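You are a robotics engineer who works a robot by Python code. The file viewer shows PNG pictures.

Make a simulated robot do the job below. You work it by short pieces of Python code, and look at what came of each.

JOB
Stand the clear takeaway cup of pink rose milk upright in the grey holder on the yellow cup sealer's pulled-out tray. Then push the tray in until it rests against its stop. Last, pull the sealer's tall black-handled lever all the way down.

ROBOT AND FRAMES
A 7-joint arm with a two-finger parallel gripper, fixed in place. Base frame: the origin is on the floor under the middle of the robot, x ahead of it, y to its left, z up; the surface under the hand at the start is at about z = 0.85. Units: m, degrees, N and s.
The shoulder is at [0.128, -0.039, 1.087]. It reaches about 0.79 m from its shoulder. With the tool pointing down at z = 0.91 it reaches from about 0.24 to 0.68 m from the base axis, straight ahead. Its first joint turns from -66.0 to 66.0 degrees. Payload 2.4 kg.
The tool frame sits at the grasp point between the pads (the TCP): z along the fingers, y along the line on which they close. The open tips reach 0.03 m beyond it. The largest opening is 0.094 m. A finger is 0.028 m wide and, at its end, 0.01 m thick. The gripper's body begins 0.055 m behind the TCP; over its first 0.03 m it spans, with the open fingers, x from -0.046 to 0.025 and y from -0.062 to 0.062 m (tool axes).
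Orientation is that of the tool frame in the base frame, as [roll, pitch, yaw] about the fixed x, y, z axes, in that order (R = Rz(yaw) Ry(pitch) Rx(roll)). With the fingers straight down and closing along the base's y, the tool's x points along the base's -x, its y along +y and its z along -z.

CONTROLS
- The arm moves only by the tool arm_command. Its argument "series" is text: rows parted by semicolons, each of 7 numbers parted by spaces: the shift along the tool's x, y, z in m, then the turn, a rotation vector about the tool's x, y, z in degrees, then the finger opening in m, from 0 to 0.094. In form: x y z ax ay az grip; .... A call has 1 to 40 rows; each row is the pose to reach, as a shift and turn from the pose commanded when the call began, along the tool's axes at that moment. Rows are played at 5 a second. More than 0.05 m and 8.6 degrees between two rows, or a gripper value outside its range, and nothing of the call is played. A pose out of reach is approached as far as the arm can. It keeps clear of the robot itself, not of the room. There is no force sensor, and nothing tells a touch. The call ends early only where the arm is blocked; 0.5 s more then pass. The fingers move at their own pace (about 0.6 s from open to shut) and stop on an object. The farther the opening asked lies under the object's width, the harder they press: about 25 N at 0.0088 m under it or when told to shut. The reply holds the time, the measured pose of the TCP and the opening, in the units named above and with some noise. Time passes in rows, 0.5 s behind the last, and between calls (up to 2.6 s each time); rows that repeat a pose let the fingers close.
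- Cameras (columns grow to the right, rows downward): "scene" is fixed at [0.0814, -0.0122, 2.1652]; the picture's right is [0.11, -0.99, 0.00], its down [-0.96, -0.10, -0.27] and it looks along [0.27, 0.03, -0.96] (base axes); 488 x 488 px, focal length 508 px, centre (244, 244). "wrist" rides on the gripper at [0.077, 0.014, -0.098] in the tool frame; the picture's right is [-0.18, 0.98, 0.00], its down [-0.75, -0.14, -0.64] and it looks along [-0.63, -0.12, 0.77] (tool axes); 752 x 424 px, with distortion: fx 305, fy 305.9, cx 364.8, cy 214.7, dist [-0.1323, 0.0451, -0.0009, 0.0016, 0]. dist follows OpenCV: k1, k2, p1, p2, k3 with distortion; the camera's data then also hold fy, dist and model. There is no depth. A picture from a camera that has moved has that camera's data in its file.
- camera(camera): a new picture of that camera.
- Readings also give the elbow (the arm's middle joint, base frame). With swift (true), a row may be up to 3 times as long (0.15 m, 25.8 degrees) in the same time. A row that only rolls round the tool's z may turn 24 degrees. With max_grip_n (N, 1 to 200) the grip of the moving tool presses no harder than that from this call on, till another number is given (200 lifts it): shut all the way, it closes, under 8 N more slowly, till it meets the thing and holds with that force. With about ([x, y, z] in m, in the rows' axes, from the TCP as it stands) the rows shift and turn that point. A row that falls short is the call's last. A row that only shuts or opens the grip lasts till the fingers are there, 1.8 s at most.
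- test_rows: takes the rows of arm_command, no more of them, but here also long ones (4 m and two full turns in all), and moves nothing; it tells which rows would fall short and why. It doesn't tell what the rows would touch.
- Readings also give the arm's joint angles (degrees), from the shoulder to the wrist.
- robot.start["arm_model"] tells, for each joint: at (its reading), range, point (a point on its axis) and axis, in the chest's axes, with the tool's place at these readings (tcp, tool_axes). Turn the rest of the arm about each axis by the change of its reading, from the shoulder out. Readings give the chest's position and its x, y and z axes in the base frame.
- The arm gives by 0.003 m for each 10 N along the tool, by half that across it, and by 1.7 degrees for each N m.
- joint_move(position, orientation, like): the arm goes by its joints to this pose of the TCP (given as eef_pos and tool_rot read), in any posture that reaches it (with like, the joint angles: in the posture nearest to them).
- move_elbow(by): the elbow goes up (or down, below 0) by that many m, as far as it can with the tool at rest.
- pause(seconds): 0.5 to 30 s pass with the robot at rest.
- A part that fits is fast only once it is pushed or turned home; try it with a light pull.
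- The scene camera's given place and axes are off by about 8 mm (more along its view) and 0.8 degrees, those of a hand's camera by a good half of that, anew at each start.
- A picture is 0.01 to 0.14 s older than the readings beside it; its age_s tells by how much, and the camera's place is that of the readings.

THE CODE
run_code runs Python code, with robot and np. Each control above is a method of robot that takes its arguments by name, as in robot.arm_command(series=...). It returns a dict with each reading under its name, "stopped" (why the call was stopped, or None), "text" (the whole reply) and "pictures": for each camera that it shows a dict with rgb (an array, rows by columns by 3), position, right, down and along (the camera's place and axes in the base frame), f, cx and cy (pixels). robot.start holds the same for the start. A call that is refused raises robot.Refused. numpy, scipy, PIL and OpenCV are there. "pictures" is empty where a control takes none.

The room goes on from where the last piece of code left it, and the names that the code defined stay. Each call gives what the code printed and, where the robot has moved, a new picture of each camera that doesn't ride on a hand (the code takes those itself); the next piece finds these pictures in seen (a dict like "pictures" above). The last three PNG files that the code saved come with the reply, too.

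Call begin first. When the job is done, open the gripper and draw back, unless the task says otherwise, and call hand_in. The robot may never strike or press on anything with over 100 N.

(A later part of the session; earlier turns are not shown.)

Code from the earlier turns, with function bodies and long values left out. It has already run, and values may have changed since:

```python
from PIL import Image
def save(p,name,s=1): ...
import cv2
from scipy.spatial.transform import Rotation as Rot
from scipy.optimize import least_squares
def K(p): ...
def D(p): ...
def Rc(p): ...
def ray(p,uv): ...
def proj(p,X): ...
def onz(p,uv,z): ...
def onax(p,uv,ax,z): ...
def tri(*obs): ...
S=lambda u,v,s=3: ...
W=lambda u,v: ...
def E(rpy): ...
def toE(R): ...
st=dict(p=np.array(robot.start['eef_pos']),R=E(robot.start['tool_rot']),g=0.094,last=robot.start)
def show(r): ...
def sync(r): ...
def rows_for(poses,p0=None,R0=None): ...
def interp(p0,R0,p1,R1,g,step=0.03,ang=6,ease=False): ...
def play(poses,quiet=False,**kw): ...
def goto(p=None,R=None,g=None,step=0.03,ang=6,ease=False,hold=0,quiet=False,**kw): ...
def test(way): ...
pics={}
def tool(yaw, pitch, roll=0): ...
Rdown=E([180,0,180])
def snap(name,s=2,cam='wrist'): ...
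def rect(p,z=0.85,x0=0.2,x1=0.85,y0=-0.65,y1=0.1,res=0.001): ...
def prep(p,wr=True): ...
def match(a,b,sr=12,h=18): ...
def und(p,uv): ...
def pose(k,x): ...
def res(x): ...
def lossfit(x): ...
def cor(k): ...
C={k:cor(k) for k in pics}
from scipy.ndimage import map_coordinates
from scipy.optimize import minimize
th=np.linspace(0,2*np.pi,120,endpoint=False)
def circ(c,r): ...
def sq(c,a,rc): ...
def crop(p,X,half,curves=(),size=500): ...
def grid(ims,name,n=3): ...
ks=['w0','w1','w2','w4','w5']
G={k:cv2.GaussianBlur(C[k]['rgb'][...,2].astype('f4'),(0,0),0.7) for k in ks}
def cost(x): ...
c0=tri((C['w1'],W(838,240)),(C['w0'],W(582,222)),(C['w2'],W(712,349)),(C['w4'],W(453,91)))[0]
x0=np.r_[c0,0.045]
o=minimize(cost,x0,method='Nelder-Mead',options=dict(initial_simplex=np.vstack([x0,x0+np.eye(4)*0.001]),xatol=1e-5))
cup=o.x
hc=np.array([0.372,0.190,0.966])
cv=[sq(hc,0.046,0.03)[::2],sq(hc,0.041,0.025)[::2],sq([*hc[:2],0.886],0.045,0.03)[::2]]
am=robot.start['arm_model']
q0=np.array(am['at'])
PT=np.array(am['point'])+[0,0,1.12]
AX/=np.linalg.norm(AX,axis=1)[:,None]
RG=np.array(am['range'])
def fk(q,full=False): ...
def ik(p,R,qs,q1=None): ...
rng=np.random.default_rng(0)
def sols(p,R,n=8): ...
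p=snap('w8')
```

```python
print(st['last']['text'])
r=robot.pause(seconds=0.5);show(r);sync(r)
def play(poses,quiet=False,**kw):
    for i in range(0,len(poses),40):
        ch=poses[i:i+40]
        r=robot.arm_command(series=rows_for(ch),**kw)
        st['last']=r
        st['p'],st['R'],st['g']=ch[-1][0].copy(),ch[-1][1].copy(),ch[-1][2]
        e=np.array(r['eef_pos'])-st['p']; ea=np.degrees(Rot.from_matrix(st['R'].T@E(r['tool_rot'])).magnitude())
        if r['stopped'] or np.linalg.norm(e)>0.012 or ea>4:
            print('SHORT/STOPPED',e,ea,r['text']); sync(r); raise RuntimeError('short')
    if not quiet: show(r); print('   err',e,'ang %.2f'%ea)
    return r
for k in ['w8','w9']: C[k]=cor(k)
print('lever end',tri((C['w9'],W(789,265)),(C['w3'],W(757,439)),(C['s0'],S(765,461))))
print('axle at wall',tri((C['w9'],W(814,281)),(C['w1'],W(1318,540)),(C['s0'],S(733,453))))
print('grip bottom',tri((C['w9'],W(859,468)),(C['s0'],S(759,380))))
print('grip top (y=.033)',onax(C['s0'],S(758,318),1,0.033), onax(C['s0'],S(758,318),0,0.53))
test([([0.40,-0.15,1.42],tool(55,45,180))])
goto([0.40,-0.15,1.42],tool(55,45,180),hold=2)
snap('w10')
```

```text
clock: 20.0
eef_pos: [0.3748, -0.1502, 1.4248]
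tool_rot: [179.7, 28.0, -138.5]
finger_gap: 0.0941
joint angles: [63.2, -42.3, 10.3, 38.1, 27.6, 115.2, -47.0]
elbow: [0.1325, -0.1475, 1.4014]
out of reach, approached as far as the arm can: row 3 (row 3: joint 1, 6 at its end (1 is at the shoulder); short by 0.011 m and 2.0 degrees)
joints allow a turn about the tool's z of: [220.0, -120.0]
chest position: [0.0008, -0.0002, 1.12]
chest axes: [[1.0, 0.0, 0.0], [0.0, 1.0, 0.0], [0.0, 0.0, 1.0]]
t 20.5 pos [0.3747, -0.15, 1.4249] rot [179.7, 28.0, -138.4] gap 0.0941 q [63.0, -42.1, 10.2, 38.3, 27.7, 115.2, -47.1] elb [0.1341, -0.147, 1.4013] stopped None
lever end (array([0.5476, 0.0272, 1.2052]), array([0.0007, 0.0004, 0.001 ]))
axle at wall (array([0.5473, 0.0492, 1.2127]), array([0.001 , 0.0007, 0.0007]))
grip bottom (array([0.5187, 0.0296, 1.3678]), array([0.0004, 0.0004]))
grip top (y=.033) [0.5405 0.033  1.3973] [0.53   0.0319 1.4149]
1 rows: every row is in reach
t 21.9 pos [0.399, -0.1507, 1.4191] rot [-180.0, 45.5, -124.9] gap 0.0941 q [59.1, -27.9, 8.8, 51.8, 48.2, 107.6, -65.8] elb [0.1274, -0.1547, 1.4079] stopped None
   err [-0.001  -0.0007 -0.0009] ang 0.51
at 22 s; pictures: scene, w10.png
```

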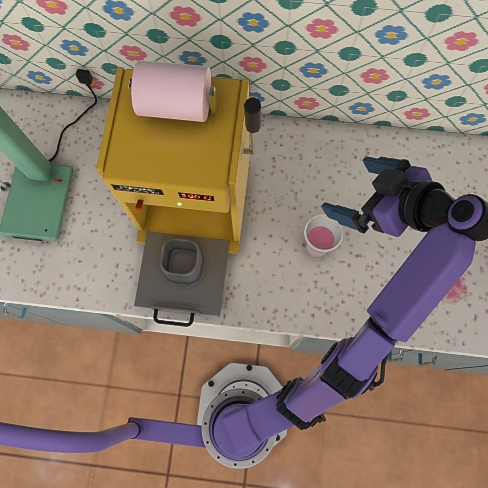

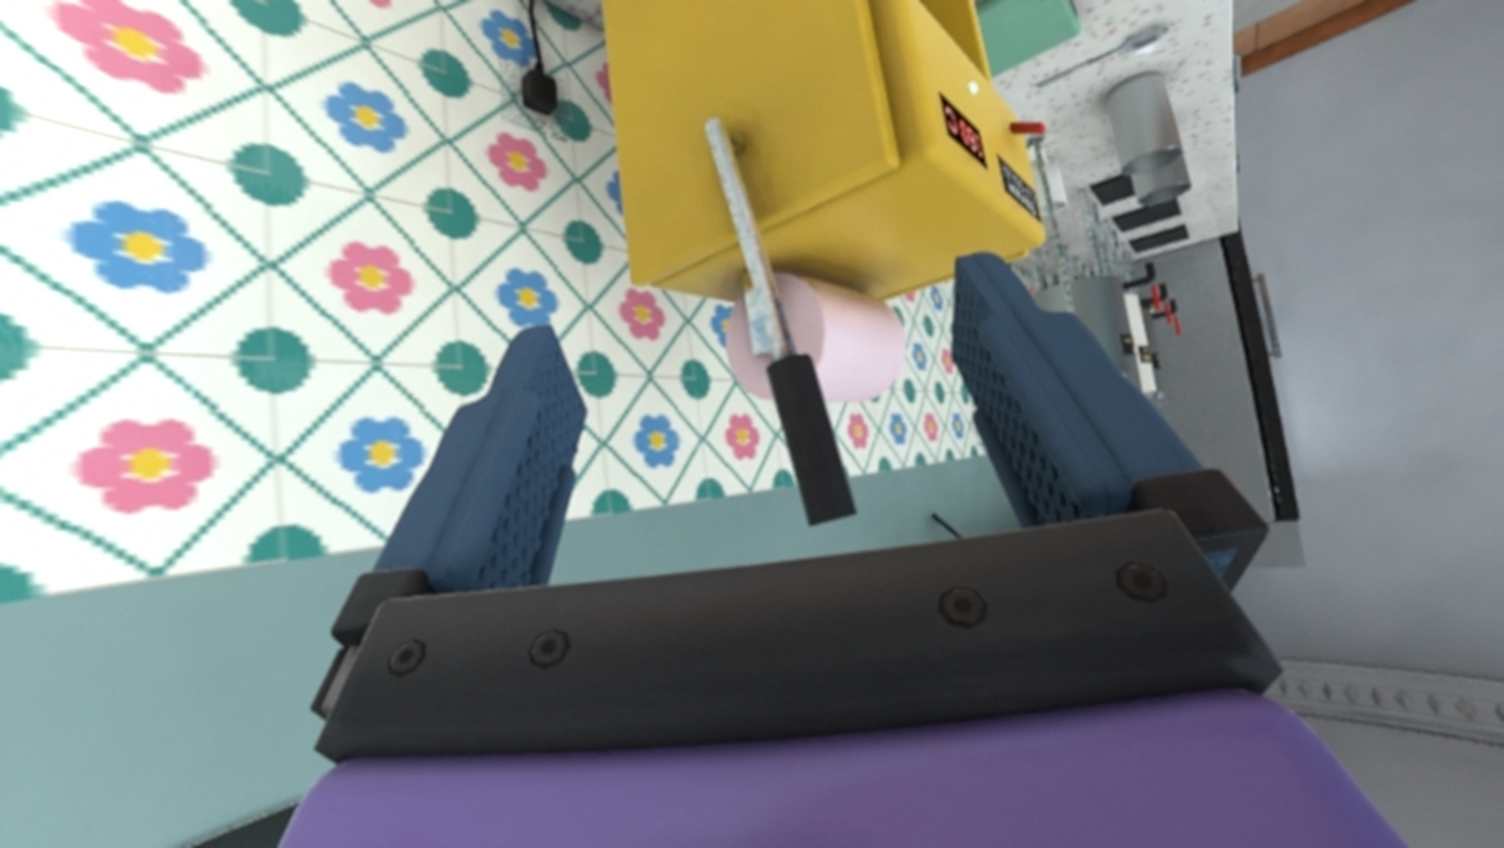

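```python
C['w10']=cor('w10')
print('lever end',tri((C['w10'],W(712,121)),(C['w9'],W(789,265)),(C['w3'],W(757,439)),(C['s0'],S(765,461))))
print('grip bottom',tri((C['w10'],W(790,364)),(C['w9'],W(859,468)),(C['s0'],S(759,380))))
print('grip top',tri((C['w10'],W(832,519)),(C['s0'],S(758,318))))
a=onax(C['w10'],W(809,524),1,0.03);print(a, onax(C['w10'],W(856,513),1,0.03))
YAW,PIT=75,8
Rg=tool(YAW,PIT);zg=Rg[:,2];hz=np.array([np.cos(np.radians(YAW)),np.sin(np.radians(YAW)),0])
Pg=np.array([cup[0],cup[1],0.851+0.103])-0.003*hz
Ph=np.array([0.372,0.1905,0.887+0.103])-0.003*hz
way=[([0.40,-0.22,1.25],tool(55,45,180)),([0.42,-0.26,1.15],tool(70,25,90)),([0.43,-0.28,1.08],tool(75,15,0)),(Pg-0.11*hz,Rg),(Pg,Rg),(Pg+[0,0,0.14],Rg),([0.372,-0.05,1.094],Rg),(Ph+[0,0,0.10],Rg),(Ph,Rg)]
test(way)
q=np.array(st['last']['joint angles'])
for p_,R_ in way:
    q,e=ik(np.array(p_),R_,q);print(q.round(0),round(e,2),fk(q,True)[2][[3,5]].round(3).tolist())
```

```text
lever end (array([0.548 , 0.0271, 1.2054]), array([0.0011, 0.0005, 0.0001, 0.0013]))
grip bottom (array([0.5181, 0.0292, 1.3693]), array([0.0013, 0.0012, 0.0007]))
grip top (array([0.5046, 0.0292, 1.4579]), array([0.0004, 0.0004]))
[0.521 0.03  1.46 ] [0.4902 0.03   1.456 ]
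18 rows: would fall short: row 5, 6, 7, 8, 9, 10, 11 (row 5: joint 1, 7 at its end (1 is at the shoulder); short by 0.003 m and 3.0 degrees; another posture of the arm reaches the last pose)
[ 64. -25.   8.  90.  45.  87. -99.] 0.0 [[0.111, -0.164, 1.404], [0.32, -0.335, 1.39]]
[  64.  -24.   51.   44.   54.  115. -172.] 106.47 [[0.245, -0.277, 1.282], [0.453, -0.45, 1.283]]
[  64.  -22.   81.    2.   90.  115. -172.] 315.26 [[0.277, -0.315, 1.139], [0.473, -0.49, 1.198]]
[  64.  -24.   97.    2.   87.  115. -172.] 350.63 [[0.278, -0.305, 1.059], [0.484, -0.478, 1.045]]
[  64.  -41.   90.    2.   70.  115. -172.] 345.86 [[0.327, -0.233, 1.092], [0.576, -0.337, 1.107]]
[  64.  -40.   75.    2.   78.  115. -172.] 302.96 [[0.322, -0.237, 1.17], [0.556, -0.34, 1.256]]
[  64.  -61.   67.    2.   58.  115. -172.] 335.31 [[0.336, -0.135, 1.211], [0.577, -0.147, 1.334]]
[  64. -107.   66.    2.   12.   93. -172.] 261.97 [[0.26, 0.069, 1.215], [0.435, 0.233, 1.34]]
[  64. -110.   80.    2.    5.   82. -172.] 280.32 [[0.26, 0.09, 1.145], [0.442, 0.279, 1.21]]
at 22 s; pictures: scene
```

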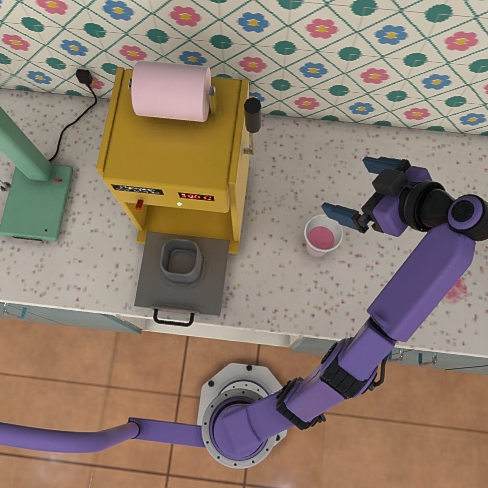

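```python
way=[([0.40,-0.22,1.25],tool(55,45,210)),([0.42,-0.26,1.17],tool(70,30,300)),([0.43,-0.28,1.08],tool(75,15,0)),(Pg-0.11*hz,Rg),(Pg,Rg),(Pg+[0,0,0.14],Rg),([0.372,-0.05,1.094],Rg),(Ph+[0,0,0.10],Rg),(Ph,Rg)]
test(way)
q=np.array(st['last']['joint angles'])
for p_,R_ in way:
    q,e=ik(np.array(p_),R_,q);print(q.round(0),round(e,2),fk(q,True)[2][[3,5]].round(3).tolist())
```

```text
16 rows: every row is in reach
[ 64. -25.   8.  90.  45.  87. -69.] 0.0 [[0.111, -0.164, 1.404], [0.32, -0.335, 1.39]]
[ 60. -14.  30.  85.  52.  98.  -5.] 0.0 [[0.184, -0.238, 1.359], [0.361, -0.421, 1.269]]
[ 57.  -8.  51.  78.  56. 104.  41.] 0.0 [[0.233, -0.296, 1.282], [0.381, -0.465, 1.131]]
[ 56.  -9.  72.  74.  58. 101.  30.] 0.0 [[0.268, -0.32, 1.187], [0.387, -0.449, 0.982]]
[ 50. -14.  65.  91.  68.  91.  22.] 0.0 [[0.309, -0.265, 1.217], [0.416, -0.343, 0.982]]
[ 50. -15.  43.  98.  69.  97.  36.] 0.0 [[0.262, -0.232, 1.314], [0.416, -0.343, 1.122]]
[ 53. -24.  28. 133.  74.  87.  19.] 0.0 [[0.22, -0.183, 1.366], [0.321, -0.239, 1.122]]
[ 28. -45.  23. 147. 120.  77.   9.] 0.0 [[0.251, -0.023, 1.378], [0.32, -0.002, 1.118]]
[ 30. -47.  50. 141. 123.  88.  -9.] 0.0 [[0.345, 0.006, 1.286], [0.32, -0.002, 1.018]]
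at 22 s; pictures: scene
```

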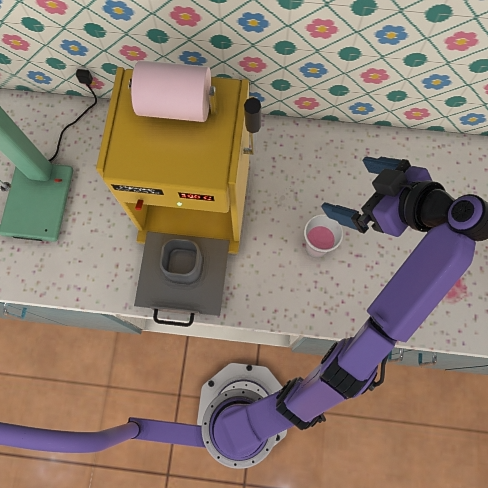

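```python
for p_,R_ in way[:3]: goto(p_,R_,step=0.035,ang=8)
snap('w11')
goto(Pg-0.12*hz,Rg,step=0.025,hold=3)
p=snap('w12');C['w12']=cor('w12');C['w11']=cor('w11')
cv=[circ(cup[:3],cup[3])[::2],circ([*cup[:2],0.851],0.029)[::2],circ([*cup[:2],0.954],0.0415)[::2]]
grid([crop(C[k],[*cup[:2],0.93],130,cv,750) for k in ['w11','w12']],'cup.png',2)
```

```text
t 23.6 pos [0.4036, -0.218, 1.2492] rot [153.3, 37.8, -164.3] gap 0.0941 q [51.2, -7.5, 6.8, 92.3, 44.4, 89.7, -72.6] elb [0.1273, -0.1484, 1.4076] stopped None
   err [ 0.0036  0.002  -0.0008] ang 0.11
t 26.2 pos [0.42, -0.2589, 1.1694] rot [123.5, -25.9, 143.7] gap 0.0941 q [47.8, 2.1, 29.6, 86.1, 50.0, 100.0, -7.2] elb [0.1988, -0.2262, 1.3629] stopped None
   err [ 0.      0.0011 -0.0006] ang 0.41
t 28.2 pos [0.4309, -0.2794, 1.0798] rot [179.5, -75.2, 75.7] gap 0.0941 q [46.0, 5.8, 51.4, 78.1, 53.7, 106.6, 39.9] elb [0.2428, -0.2891, 1.2815] stopped None
   err [ 0.0009  0.0006 -0.0002] ang 0.32
t 30.1 pos [0.4378, -0.2671, 0.9517] rot [-179.9, -82.3, 75.0] gap 0.0941 q [45.4, 5.4, 73.1, 70.9, 55.4, 103.5, 29.3] elb [0.2759, -0.3183, 1.1774] stopped None
   err [ 0.0025  0.0024 -0.0023] ang 0.32
at 30 s; pictures: scene, w11.png, w12.png, cup.png
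```

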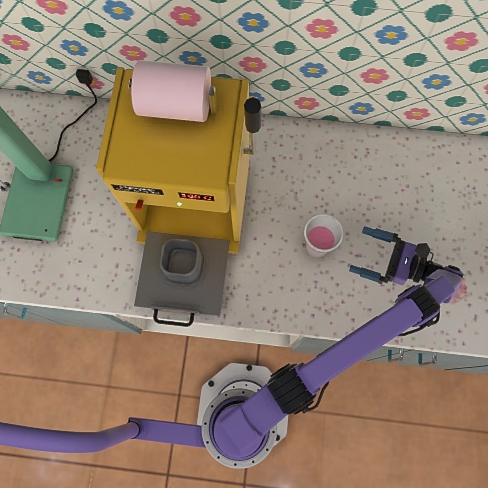

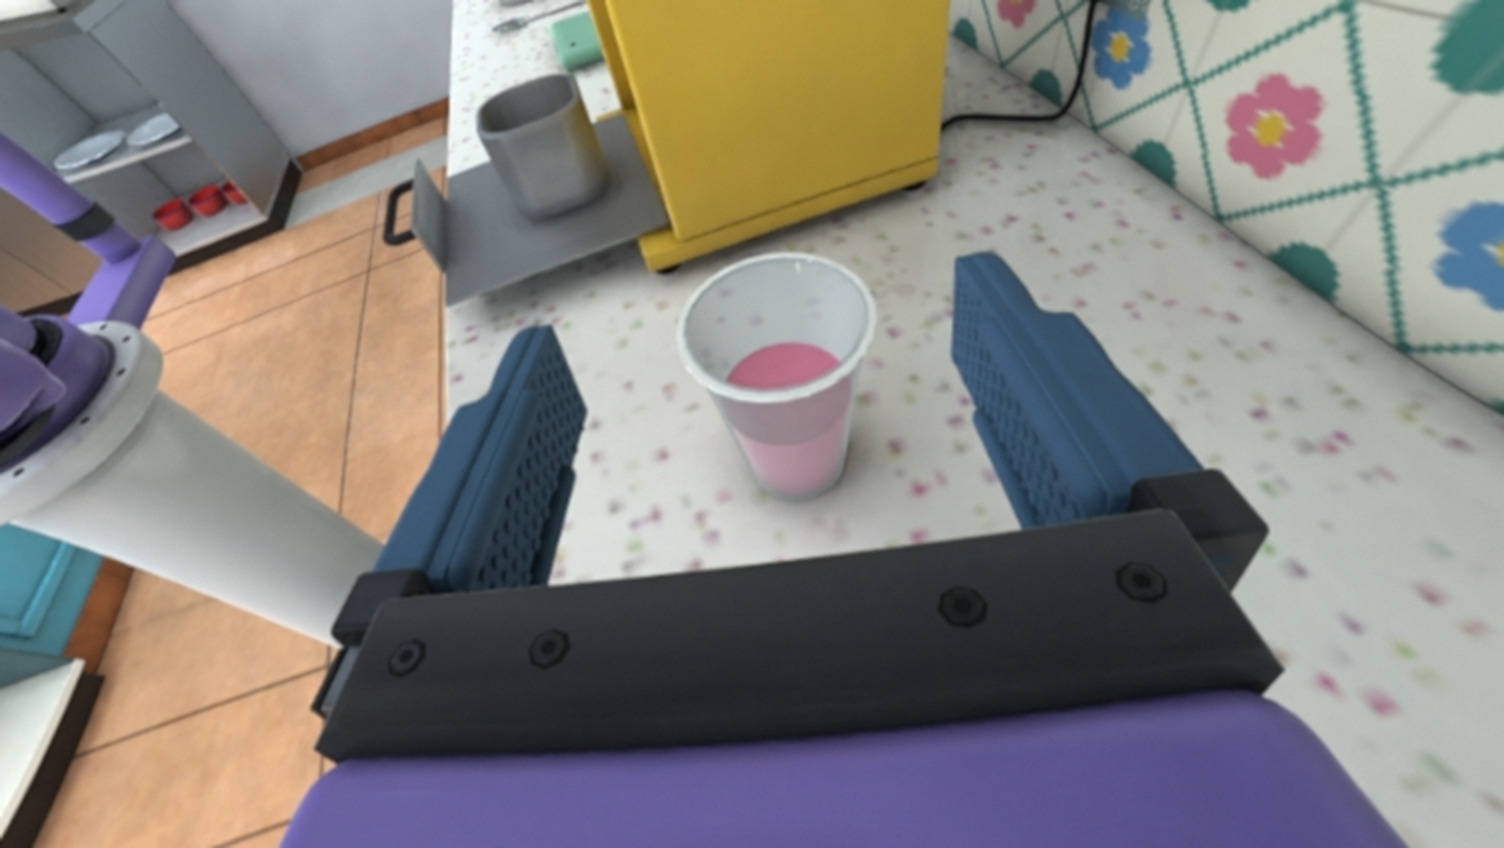

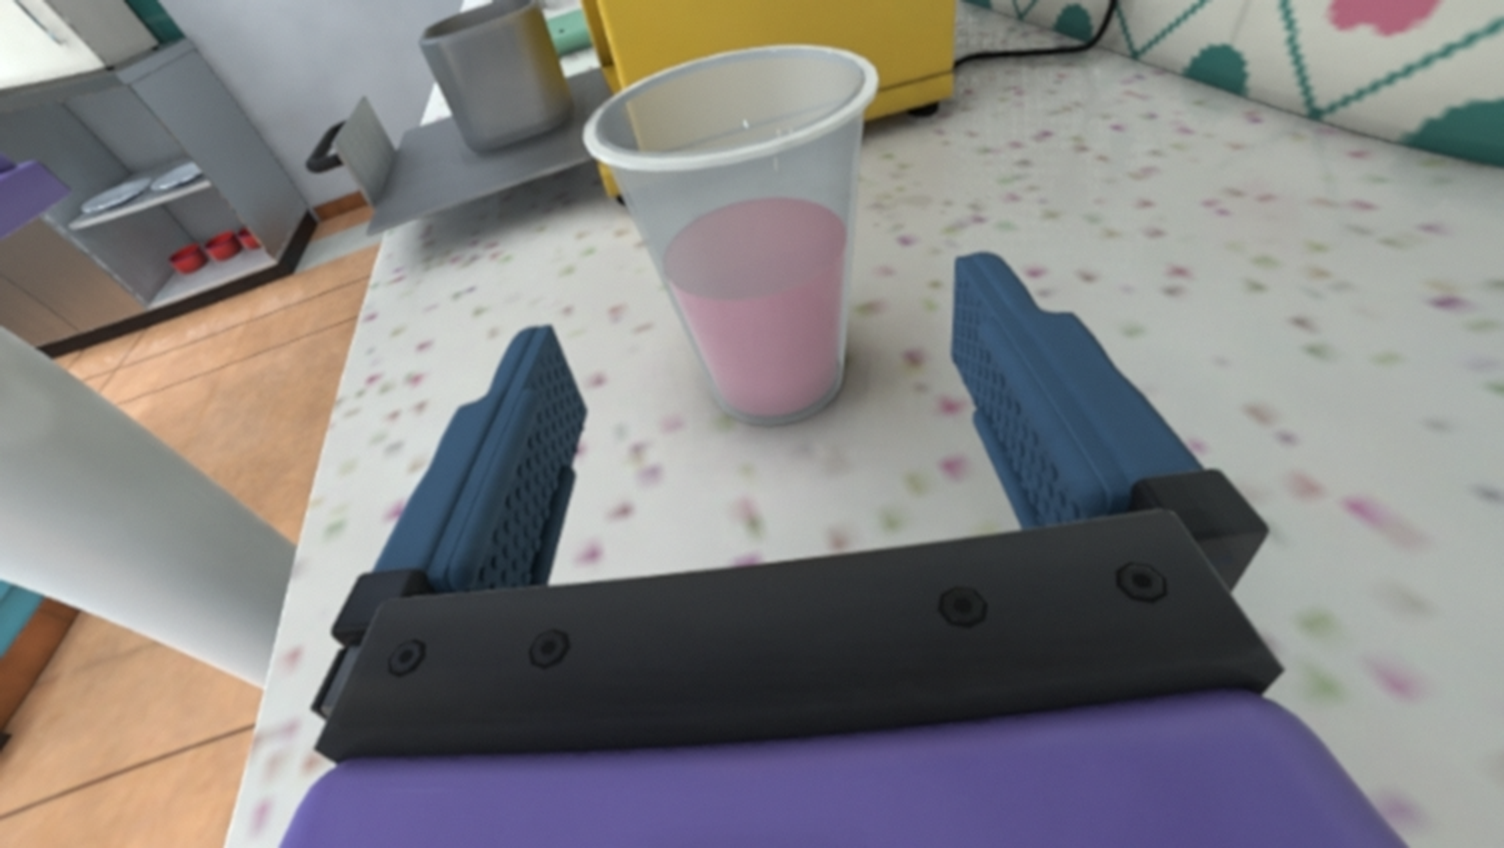

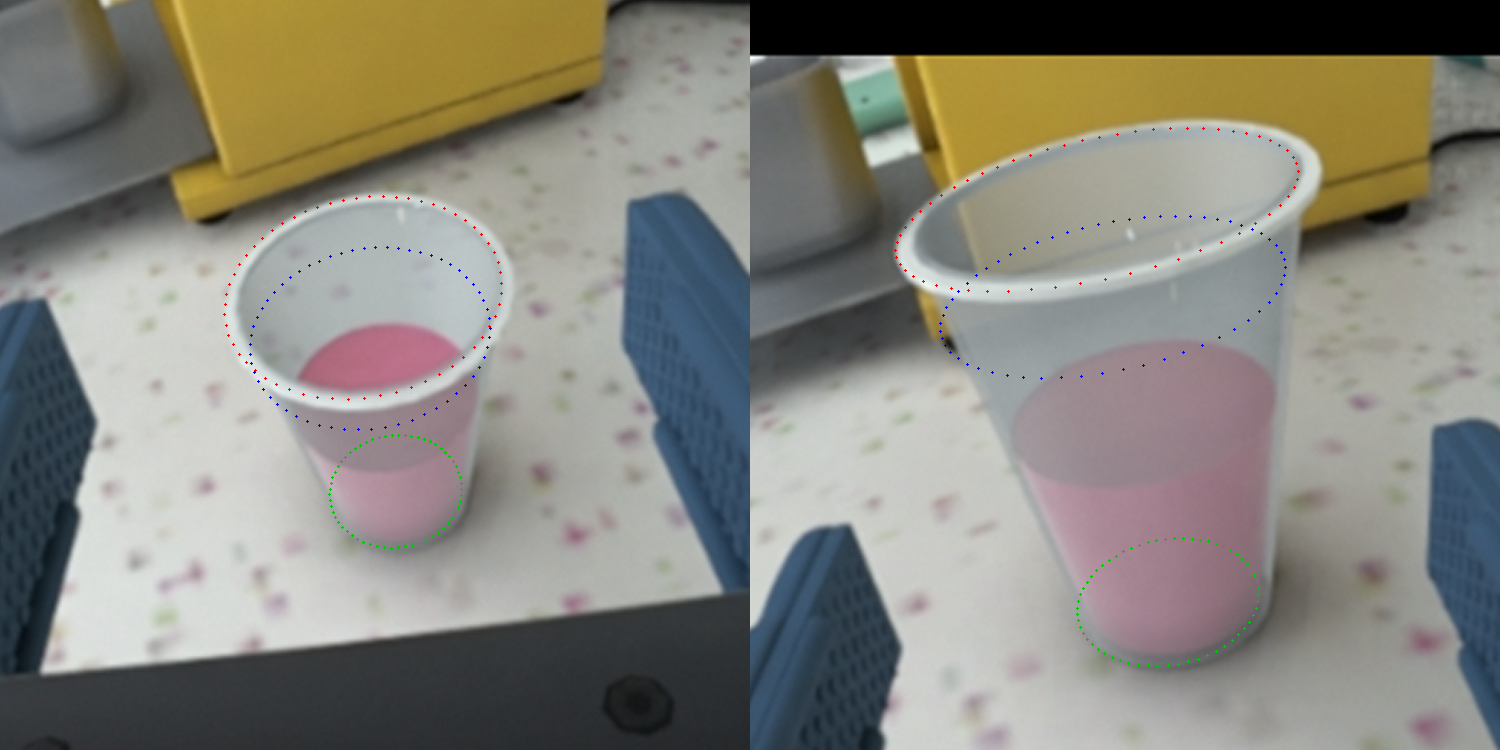

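```python
def toolcam(rgb=None):
    a=np.array([-0.6313,-0.1175,0.7666]);r_=np.array([-0.1841,0.9829,-0.0008])
    p=dict(pics['w12']);p['position']=np.array([0.077,0.014,-0.098]);p['along']=a;p['right']=r_;p['down']=np.cross(a,r_)
    if rgb is not None:p['rgb']=rgb
    return cor(p)
TC=toolcam();print(TC['position'])
for uv in [(551,326),(587,412),(955,259),(952,358)]: print(onz(TC,W(*uv),0.03),onax(TC,W(*uv),1,-0.047 if uv[0]<700 else 0.047))
def fitrim(p,x0,fix=None):
    g=cv2.GaussianBlur(p['rgb'][...,2].astype('f4'),(0,0),1.2)
    def cost(x): return -map_coordinates(g,proj(p,circ(x[:3],0.0453)).T[::-1],order=1).mean()
    return minimize(cost,x0,method='Nelder-Mead',options=dict(initial_simplex=np.vstack([x0,x0+np.eye(3)*0.001]),xatol=1e-5)).x
for k in ['w11','w12']:
    c_=fitrim(C[k],cup[:3]+[0.002,0,0]);print(k,c_)
print('in tool',Rc(TC)@Rc(C['w12']).T@(c_-C['w12']['position'])+TC['position'], 'expected',Rg.T@(cup[:3]-st['p']))
for i in range(4): show(robot.pause(seconds=0.5))
print(st['p'])
```

```text
[ 0.0783  0.0088 -0.0974]
[ 0.0128 -0.0475  0.03  ] [ 0.0134 -0.047   0.0289]
[-0.0142 -0.0475  0.03  ] [-0.0135 -0.047   0.029 ]
[0.0128 0.0484 0.03  ] [0.015  0.047  0.0256]
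[-0.0144  0.0487  0.03  ] [-0.0105  0.047   0.0246]
w11 [ 0.468  -0.1527  0.9749]
w12 [ 0.4689 -0.152   0.9751]
in tool [ 0.0389 -0.0002  0.1149] expected [ 0.0379 -0.      0.1189]
t 30.6 pos [0.4378, -0.2671, 0.9517] rot [-179.8, -82.0, 75.1] gap 0.0941 q [45.4, 5.4, 73.0, 70.9, 55.4, 103.5, 29.3] elb [0.2734, -0.3161, 1.1816] stopped None
t 31.1 pos [0.4378, -0.2672, 0.9518] rot [-179.8, -82.0, 75.1] gap 0.0941 q [45.4, 5.4, 73.0, 70.9, 55.4, 103.5, 29.3] elb [0.2734, -0.3161, 1.1816] stopped None
t 31.6 pos [0.4378, -0.2671, 0.9517] rot [-179.8, -82.0, 75.1] gap 0.0941 q [45.4, 5.4, 73.0, 70.9, 55.4, 103.5, 29.3] elb [0.2734, -0.3161, 1.1816] stopped None
t 32.1 pos [0.4378, -0.2671, 0.9517] rot [-179.8, -82.0, 75.1] gap 0.0941 q [45.4, 5.4, 73.0, 70.9, 55.4, 103.5, 29.3] elb [0.2734, -0.3161, 1.1816] stopped None
[ 0.4353 -0.2695  0.954 ]
at 32 s; pictures: scene
```

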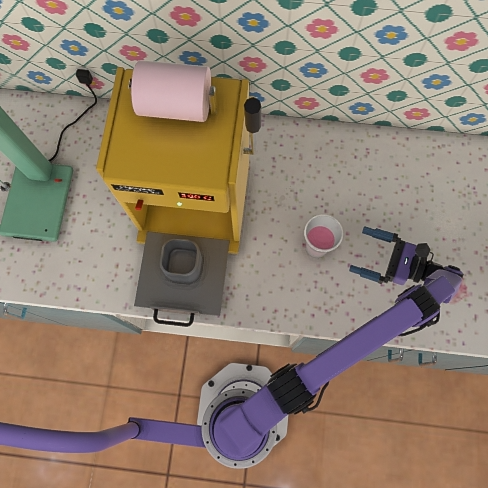

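```python
Ppre=st['p'].copy()
goto(Ppre+0.07*hz+[0,0,-0.008],step=0.015,hold=3)
p=snap('w13')
def rim_in_tool(p,guess):
    T=toolcam(p['rgb']);g=cv2.GaussianBlur(p['rgb'][...,2].astype('f4'),(0,0),1.5)
    Rt=tool(0,PIT)
    def pts(x): return (circ([0,0,0],0.0453)@Rt)+x[:3]
    def cost(x): return -map_coordinates(g,proj(T,pts(x)).T[::-1],order=1).mean()
    o=minimize(cost,guess,method='Nelder-Mead',options=dict(initial_simplex=np.vstack([guess,guess+np.eye(3)*0.001]),xatol=1e-5)).x
    im=cv2.resize(p['rgb'],None,fx=2,fy=2,interpolation=cv2.INTER_CUBIC)
    for u in proj(T,pts(o)): cv2.circle(im,(int(u[0]*2+1),int(u[1]*2+1)),1,(255,0,0),-1)
    Image.fromarray(im).save('fit.png')
    return o,Rt@o
cupn=np.array([0.4689,-0.152,0.975])
print(rim_in_tool(p,Rg.T@(cupn-st['last']['eef_pos'])))
```

```text
t 33.8 pos [0.4548, -0.2008, 0.9438] rot [-180.0, -82.1, 75.2] gap 0.0941 q [40.4, 4.5, 69.5, 83.2, 59.5, 96.2, 23.5] elb [0.3006, -0.2839, 1.199] stopped None
   err [ 0.0014  0.0011 -0.0022] ang 0.22
(array([0.037 , 0.0002, 0.0457]), array([ 0.0504, -0.0002,  0.0303]))
at 34 s; pictures: scene, w13.png, fit.png
```

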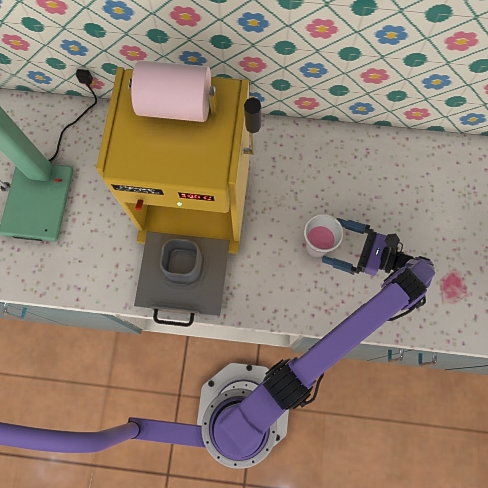

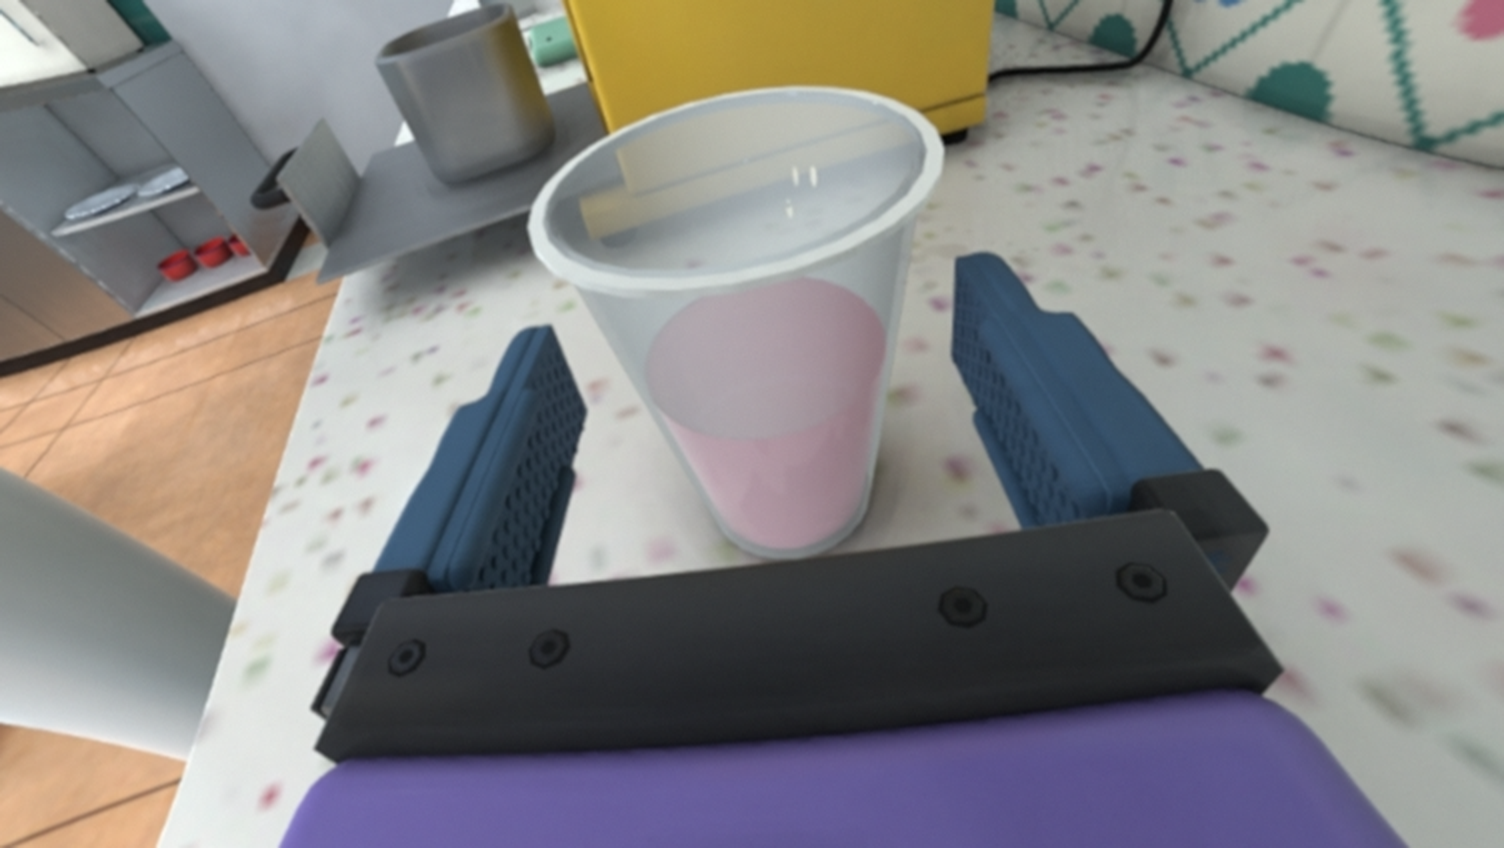

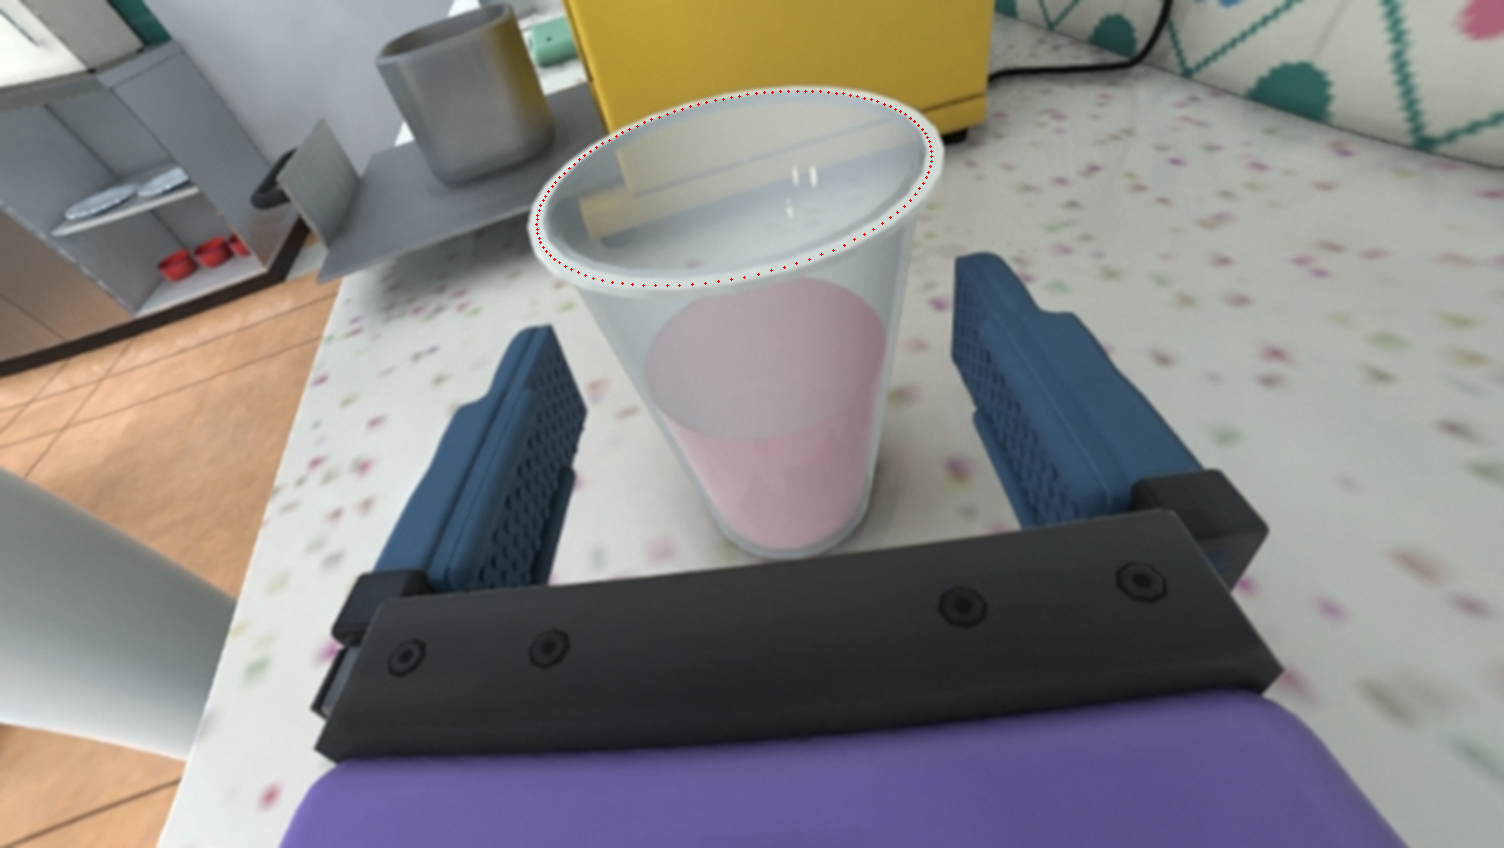

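```python
PIT=5;Rg=tool(YAW,PIT)
goto(st['p']+0.047*hz+[0,0,0.001],Rg,step=0.01)
goto(st['p']+[0,0,0.0085],step=0.005,hold=2)
p=snap('w14')
print(rim_in_tool(p,tool(0,PIT).T@np.array([0.0035,0,0.0208])))
```

```text
t 35.3 pos [0.4671, -0.1551, 0.9464] rot [-179.3, -85.1, 74.4] gap 0.0941 q [37.0, 3.7, 68.5, 89.2, 64.3, 94.8, 20.1] elb [0.3164, -0.2628, 1.2006] stopped None
   err [ 0.0016  0.0014 -0.0006] ang 0.15
t 36.2 pos [0.4667, -0.1553, 0.9555] rot [-179.6, -85.0, 74.7] gap 0.0941 q [36.9, 3.8, 66.9, 90.3, 64.3, 95.1, 20.6] elb [0.3164, -0.2579, 1.2081] stopped None
   err [0.0012 0.0012 0.    ] ang 0.10
(array([0.0192, 0.0009, 0.0023]), array([ 0.004 , -0.0009,  0.019 ]))
at 36 s; pictures: scene, w14.png, fit.png
```

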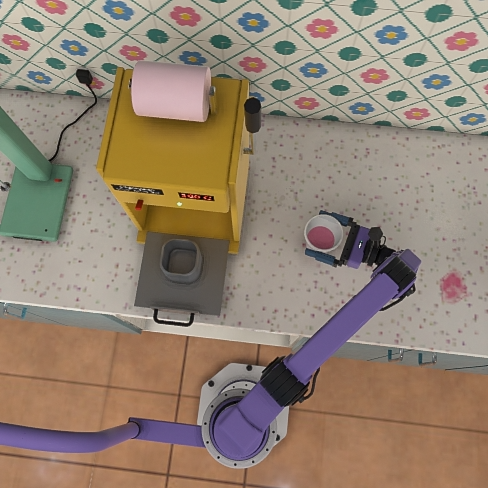

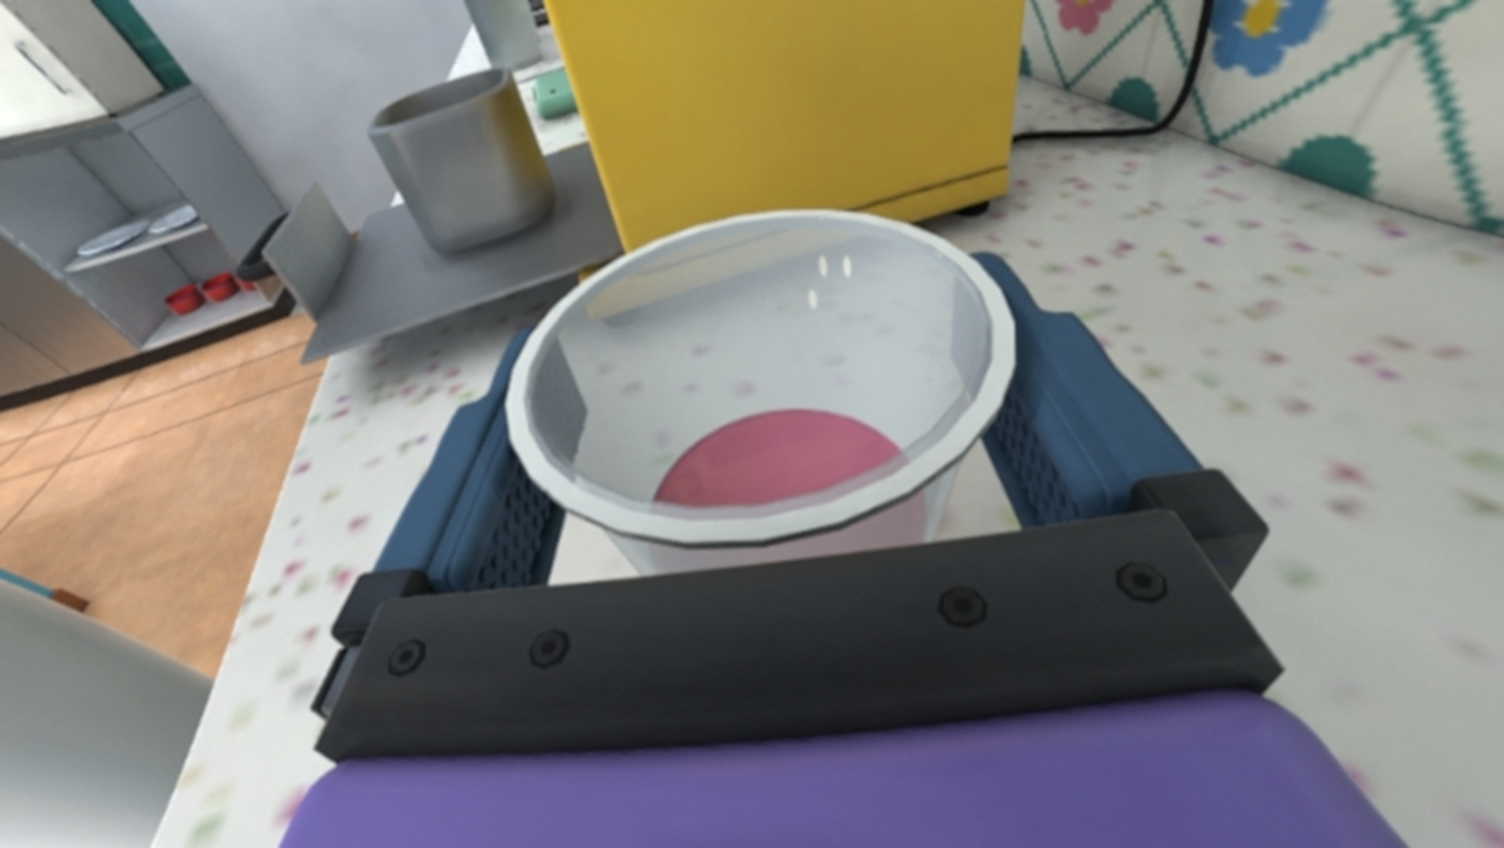

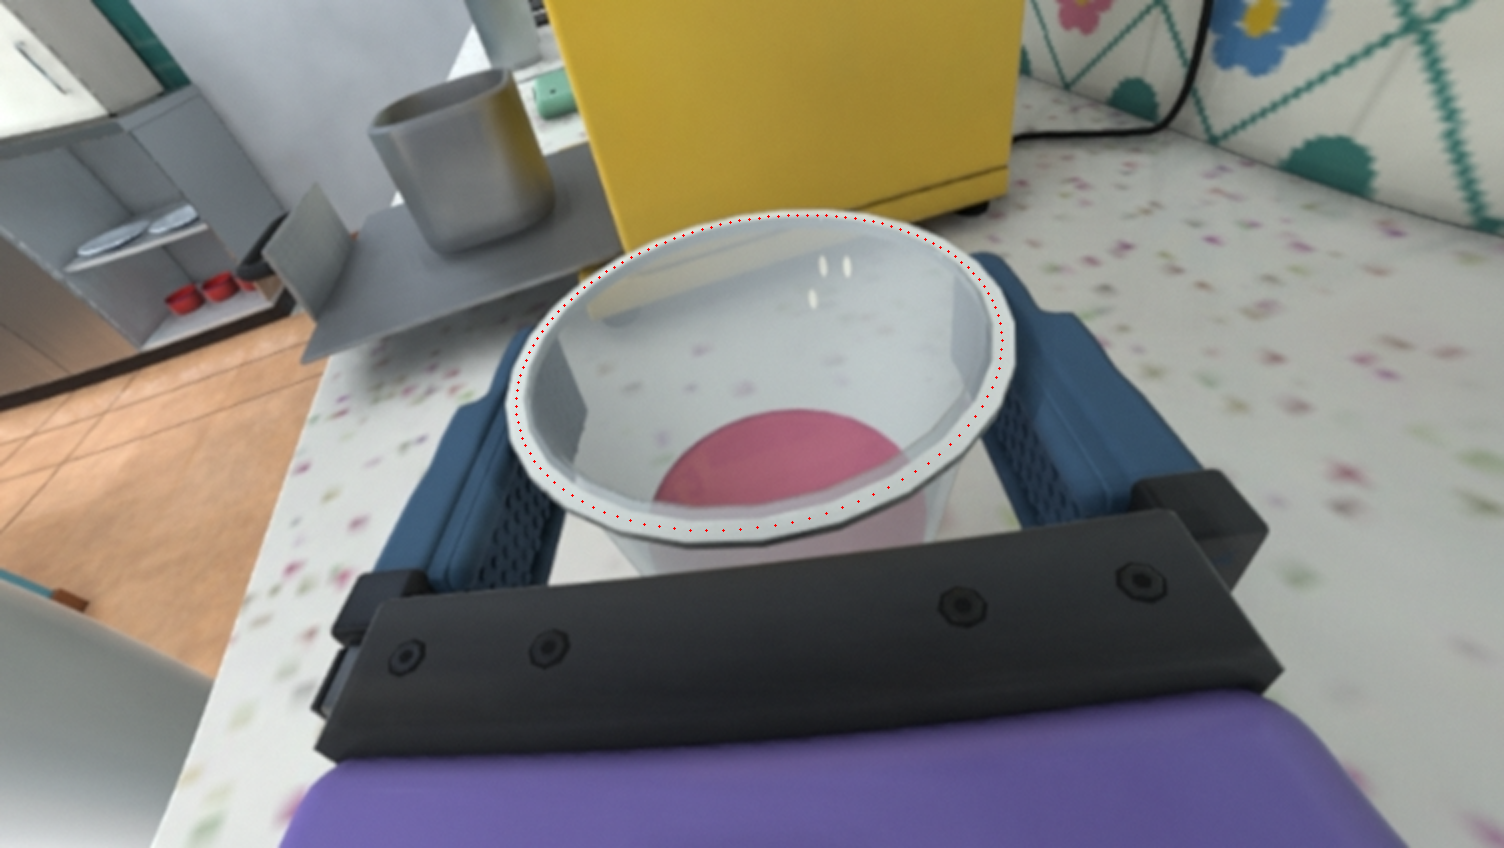

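```python
goto(st['p']+[0,0,-0.002],hold=1)
goto(g=0.0,hold=5,max_grip_n=10)
Pgr=st['p'].copy(); Pgr_meas=np.array(st['last']['eef_pos'])
p=snap('w15');print(rim_in_tool(p,np.array([0.021,0.0005,0.002])))
goto(st['p']+[0,0,0.025],step=0.008,ease=True,hold=2)
p=snap('w16');print(rim_in_tool(p,np.array([0.021,0.0005,0.002])))
```

```text
t 36.8 pos [0.4655, -0.1537, 0.9535] rot [-179.5, -85.0, 74.7] gap 0.0941 q [36.9, 3.8, 67.1, 90.2, 64.3, 95.0, 20.4] elb [0.3208, -0.2618, 1.2109] stopped None
   err [-0.      0.0028  0.    ] ang 0.20
t 38.7 pos [0.4652, -0.1538, 0.9535] rot [-177.7, -85.0, 72.8] gap 0.0856 q [36.9, 3.8, 67.1, 90.3, 64.3, 95.0, 20.6] elb [0.3177, -0.2614, 1.2092] stopped None
   err [-0.0003  0.0027  0.    ] ang 0.22
(array([ 0.0197, -0.0002,  0.0034]), array([0.0051, 0.0002, 0.0194]))
t 40.2 pos [0.4672, -0.1554, 0.9795] rot [-178.9, -85.1, 74.0] gap 0.0856 q [36.8, 4.0, 62.8, 92.5, 64.3, 95.9, 22.3] elb [0.3095, -0.2566, 1.2286] stopped None
   err [0.0017 0.0011 0.001 ] ang 0.17
(array([ 0.0197, -0.0002,  0.0035]), array([0.0052, 0.0002, 0.0194]))
at 40 s; pictures: scene, w15.png, w16.png, fit.png
```

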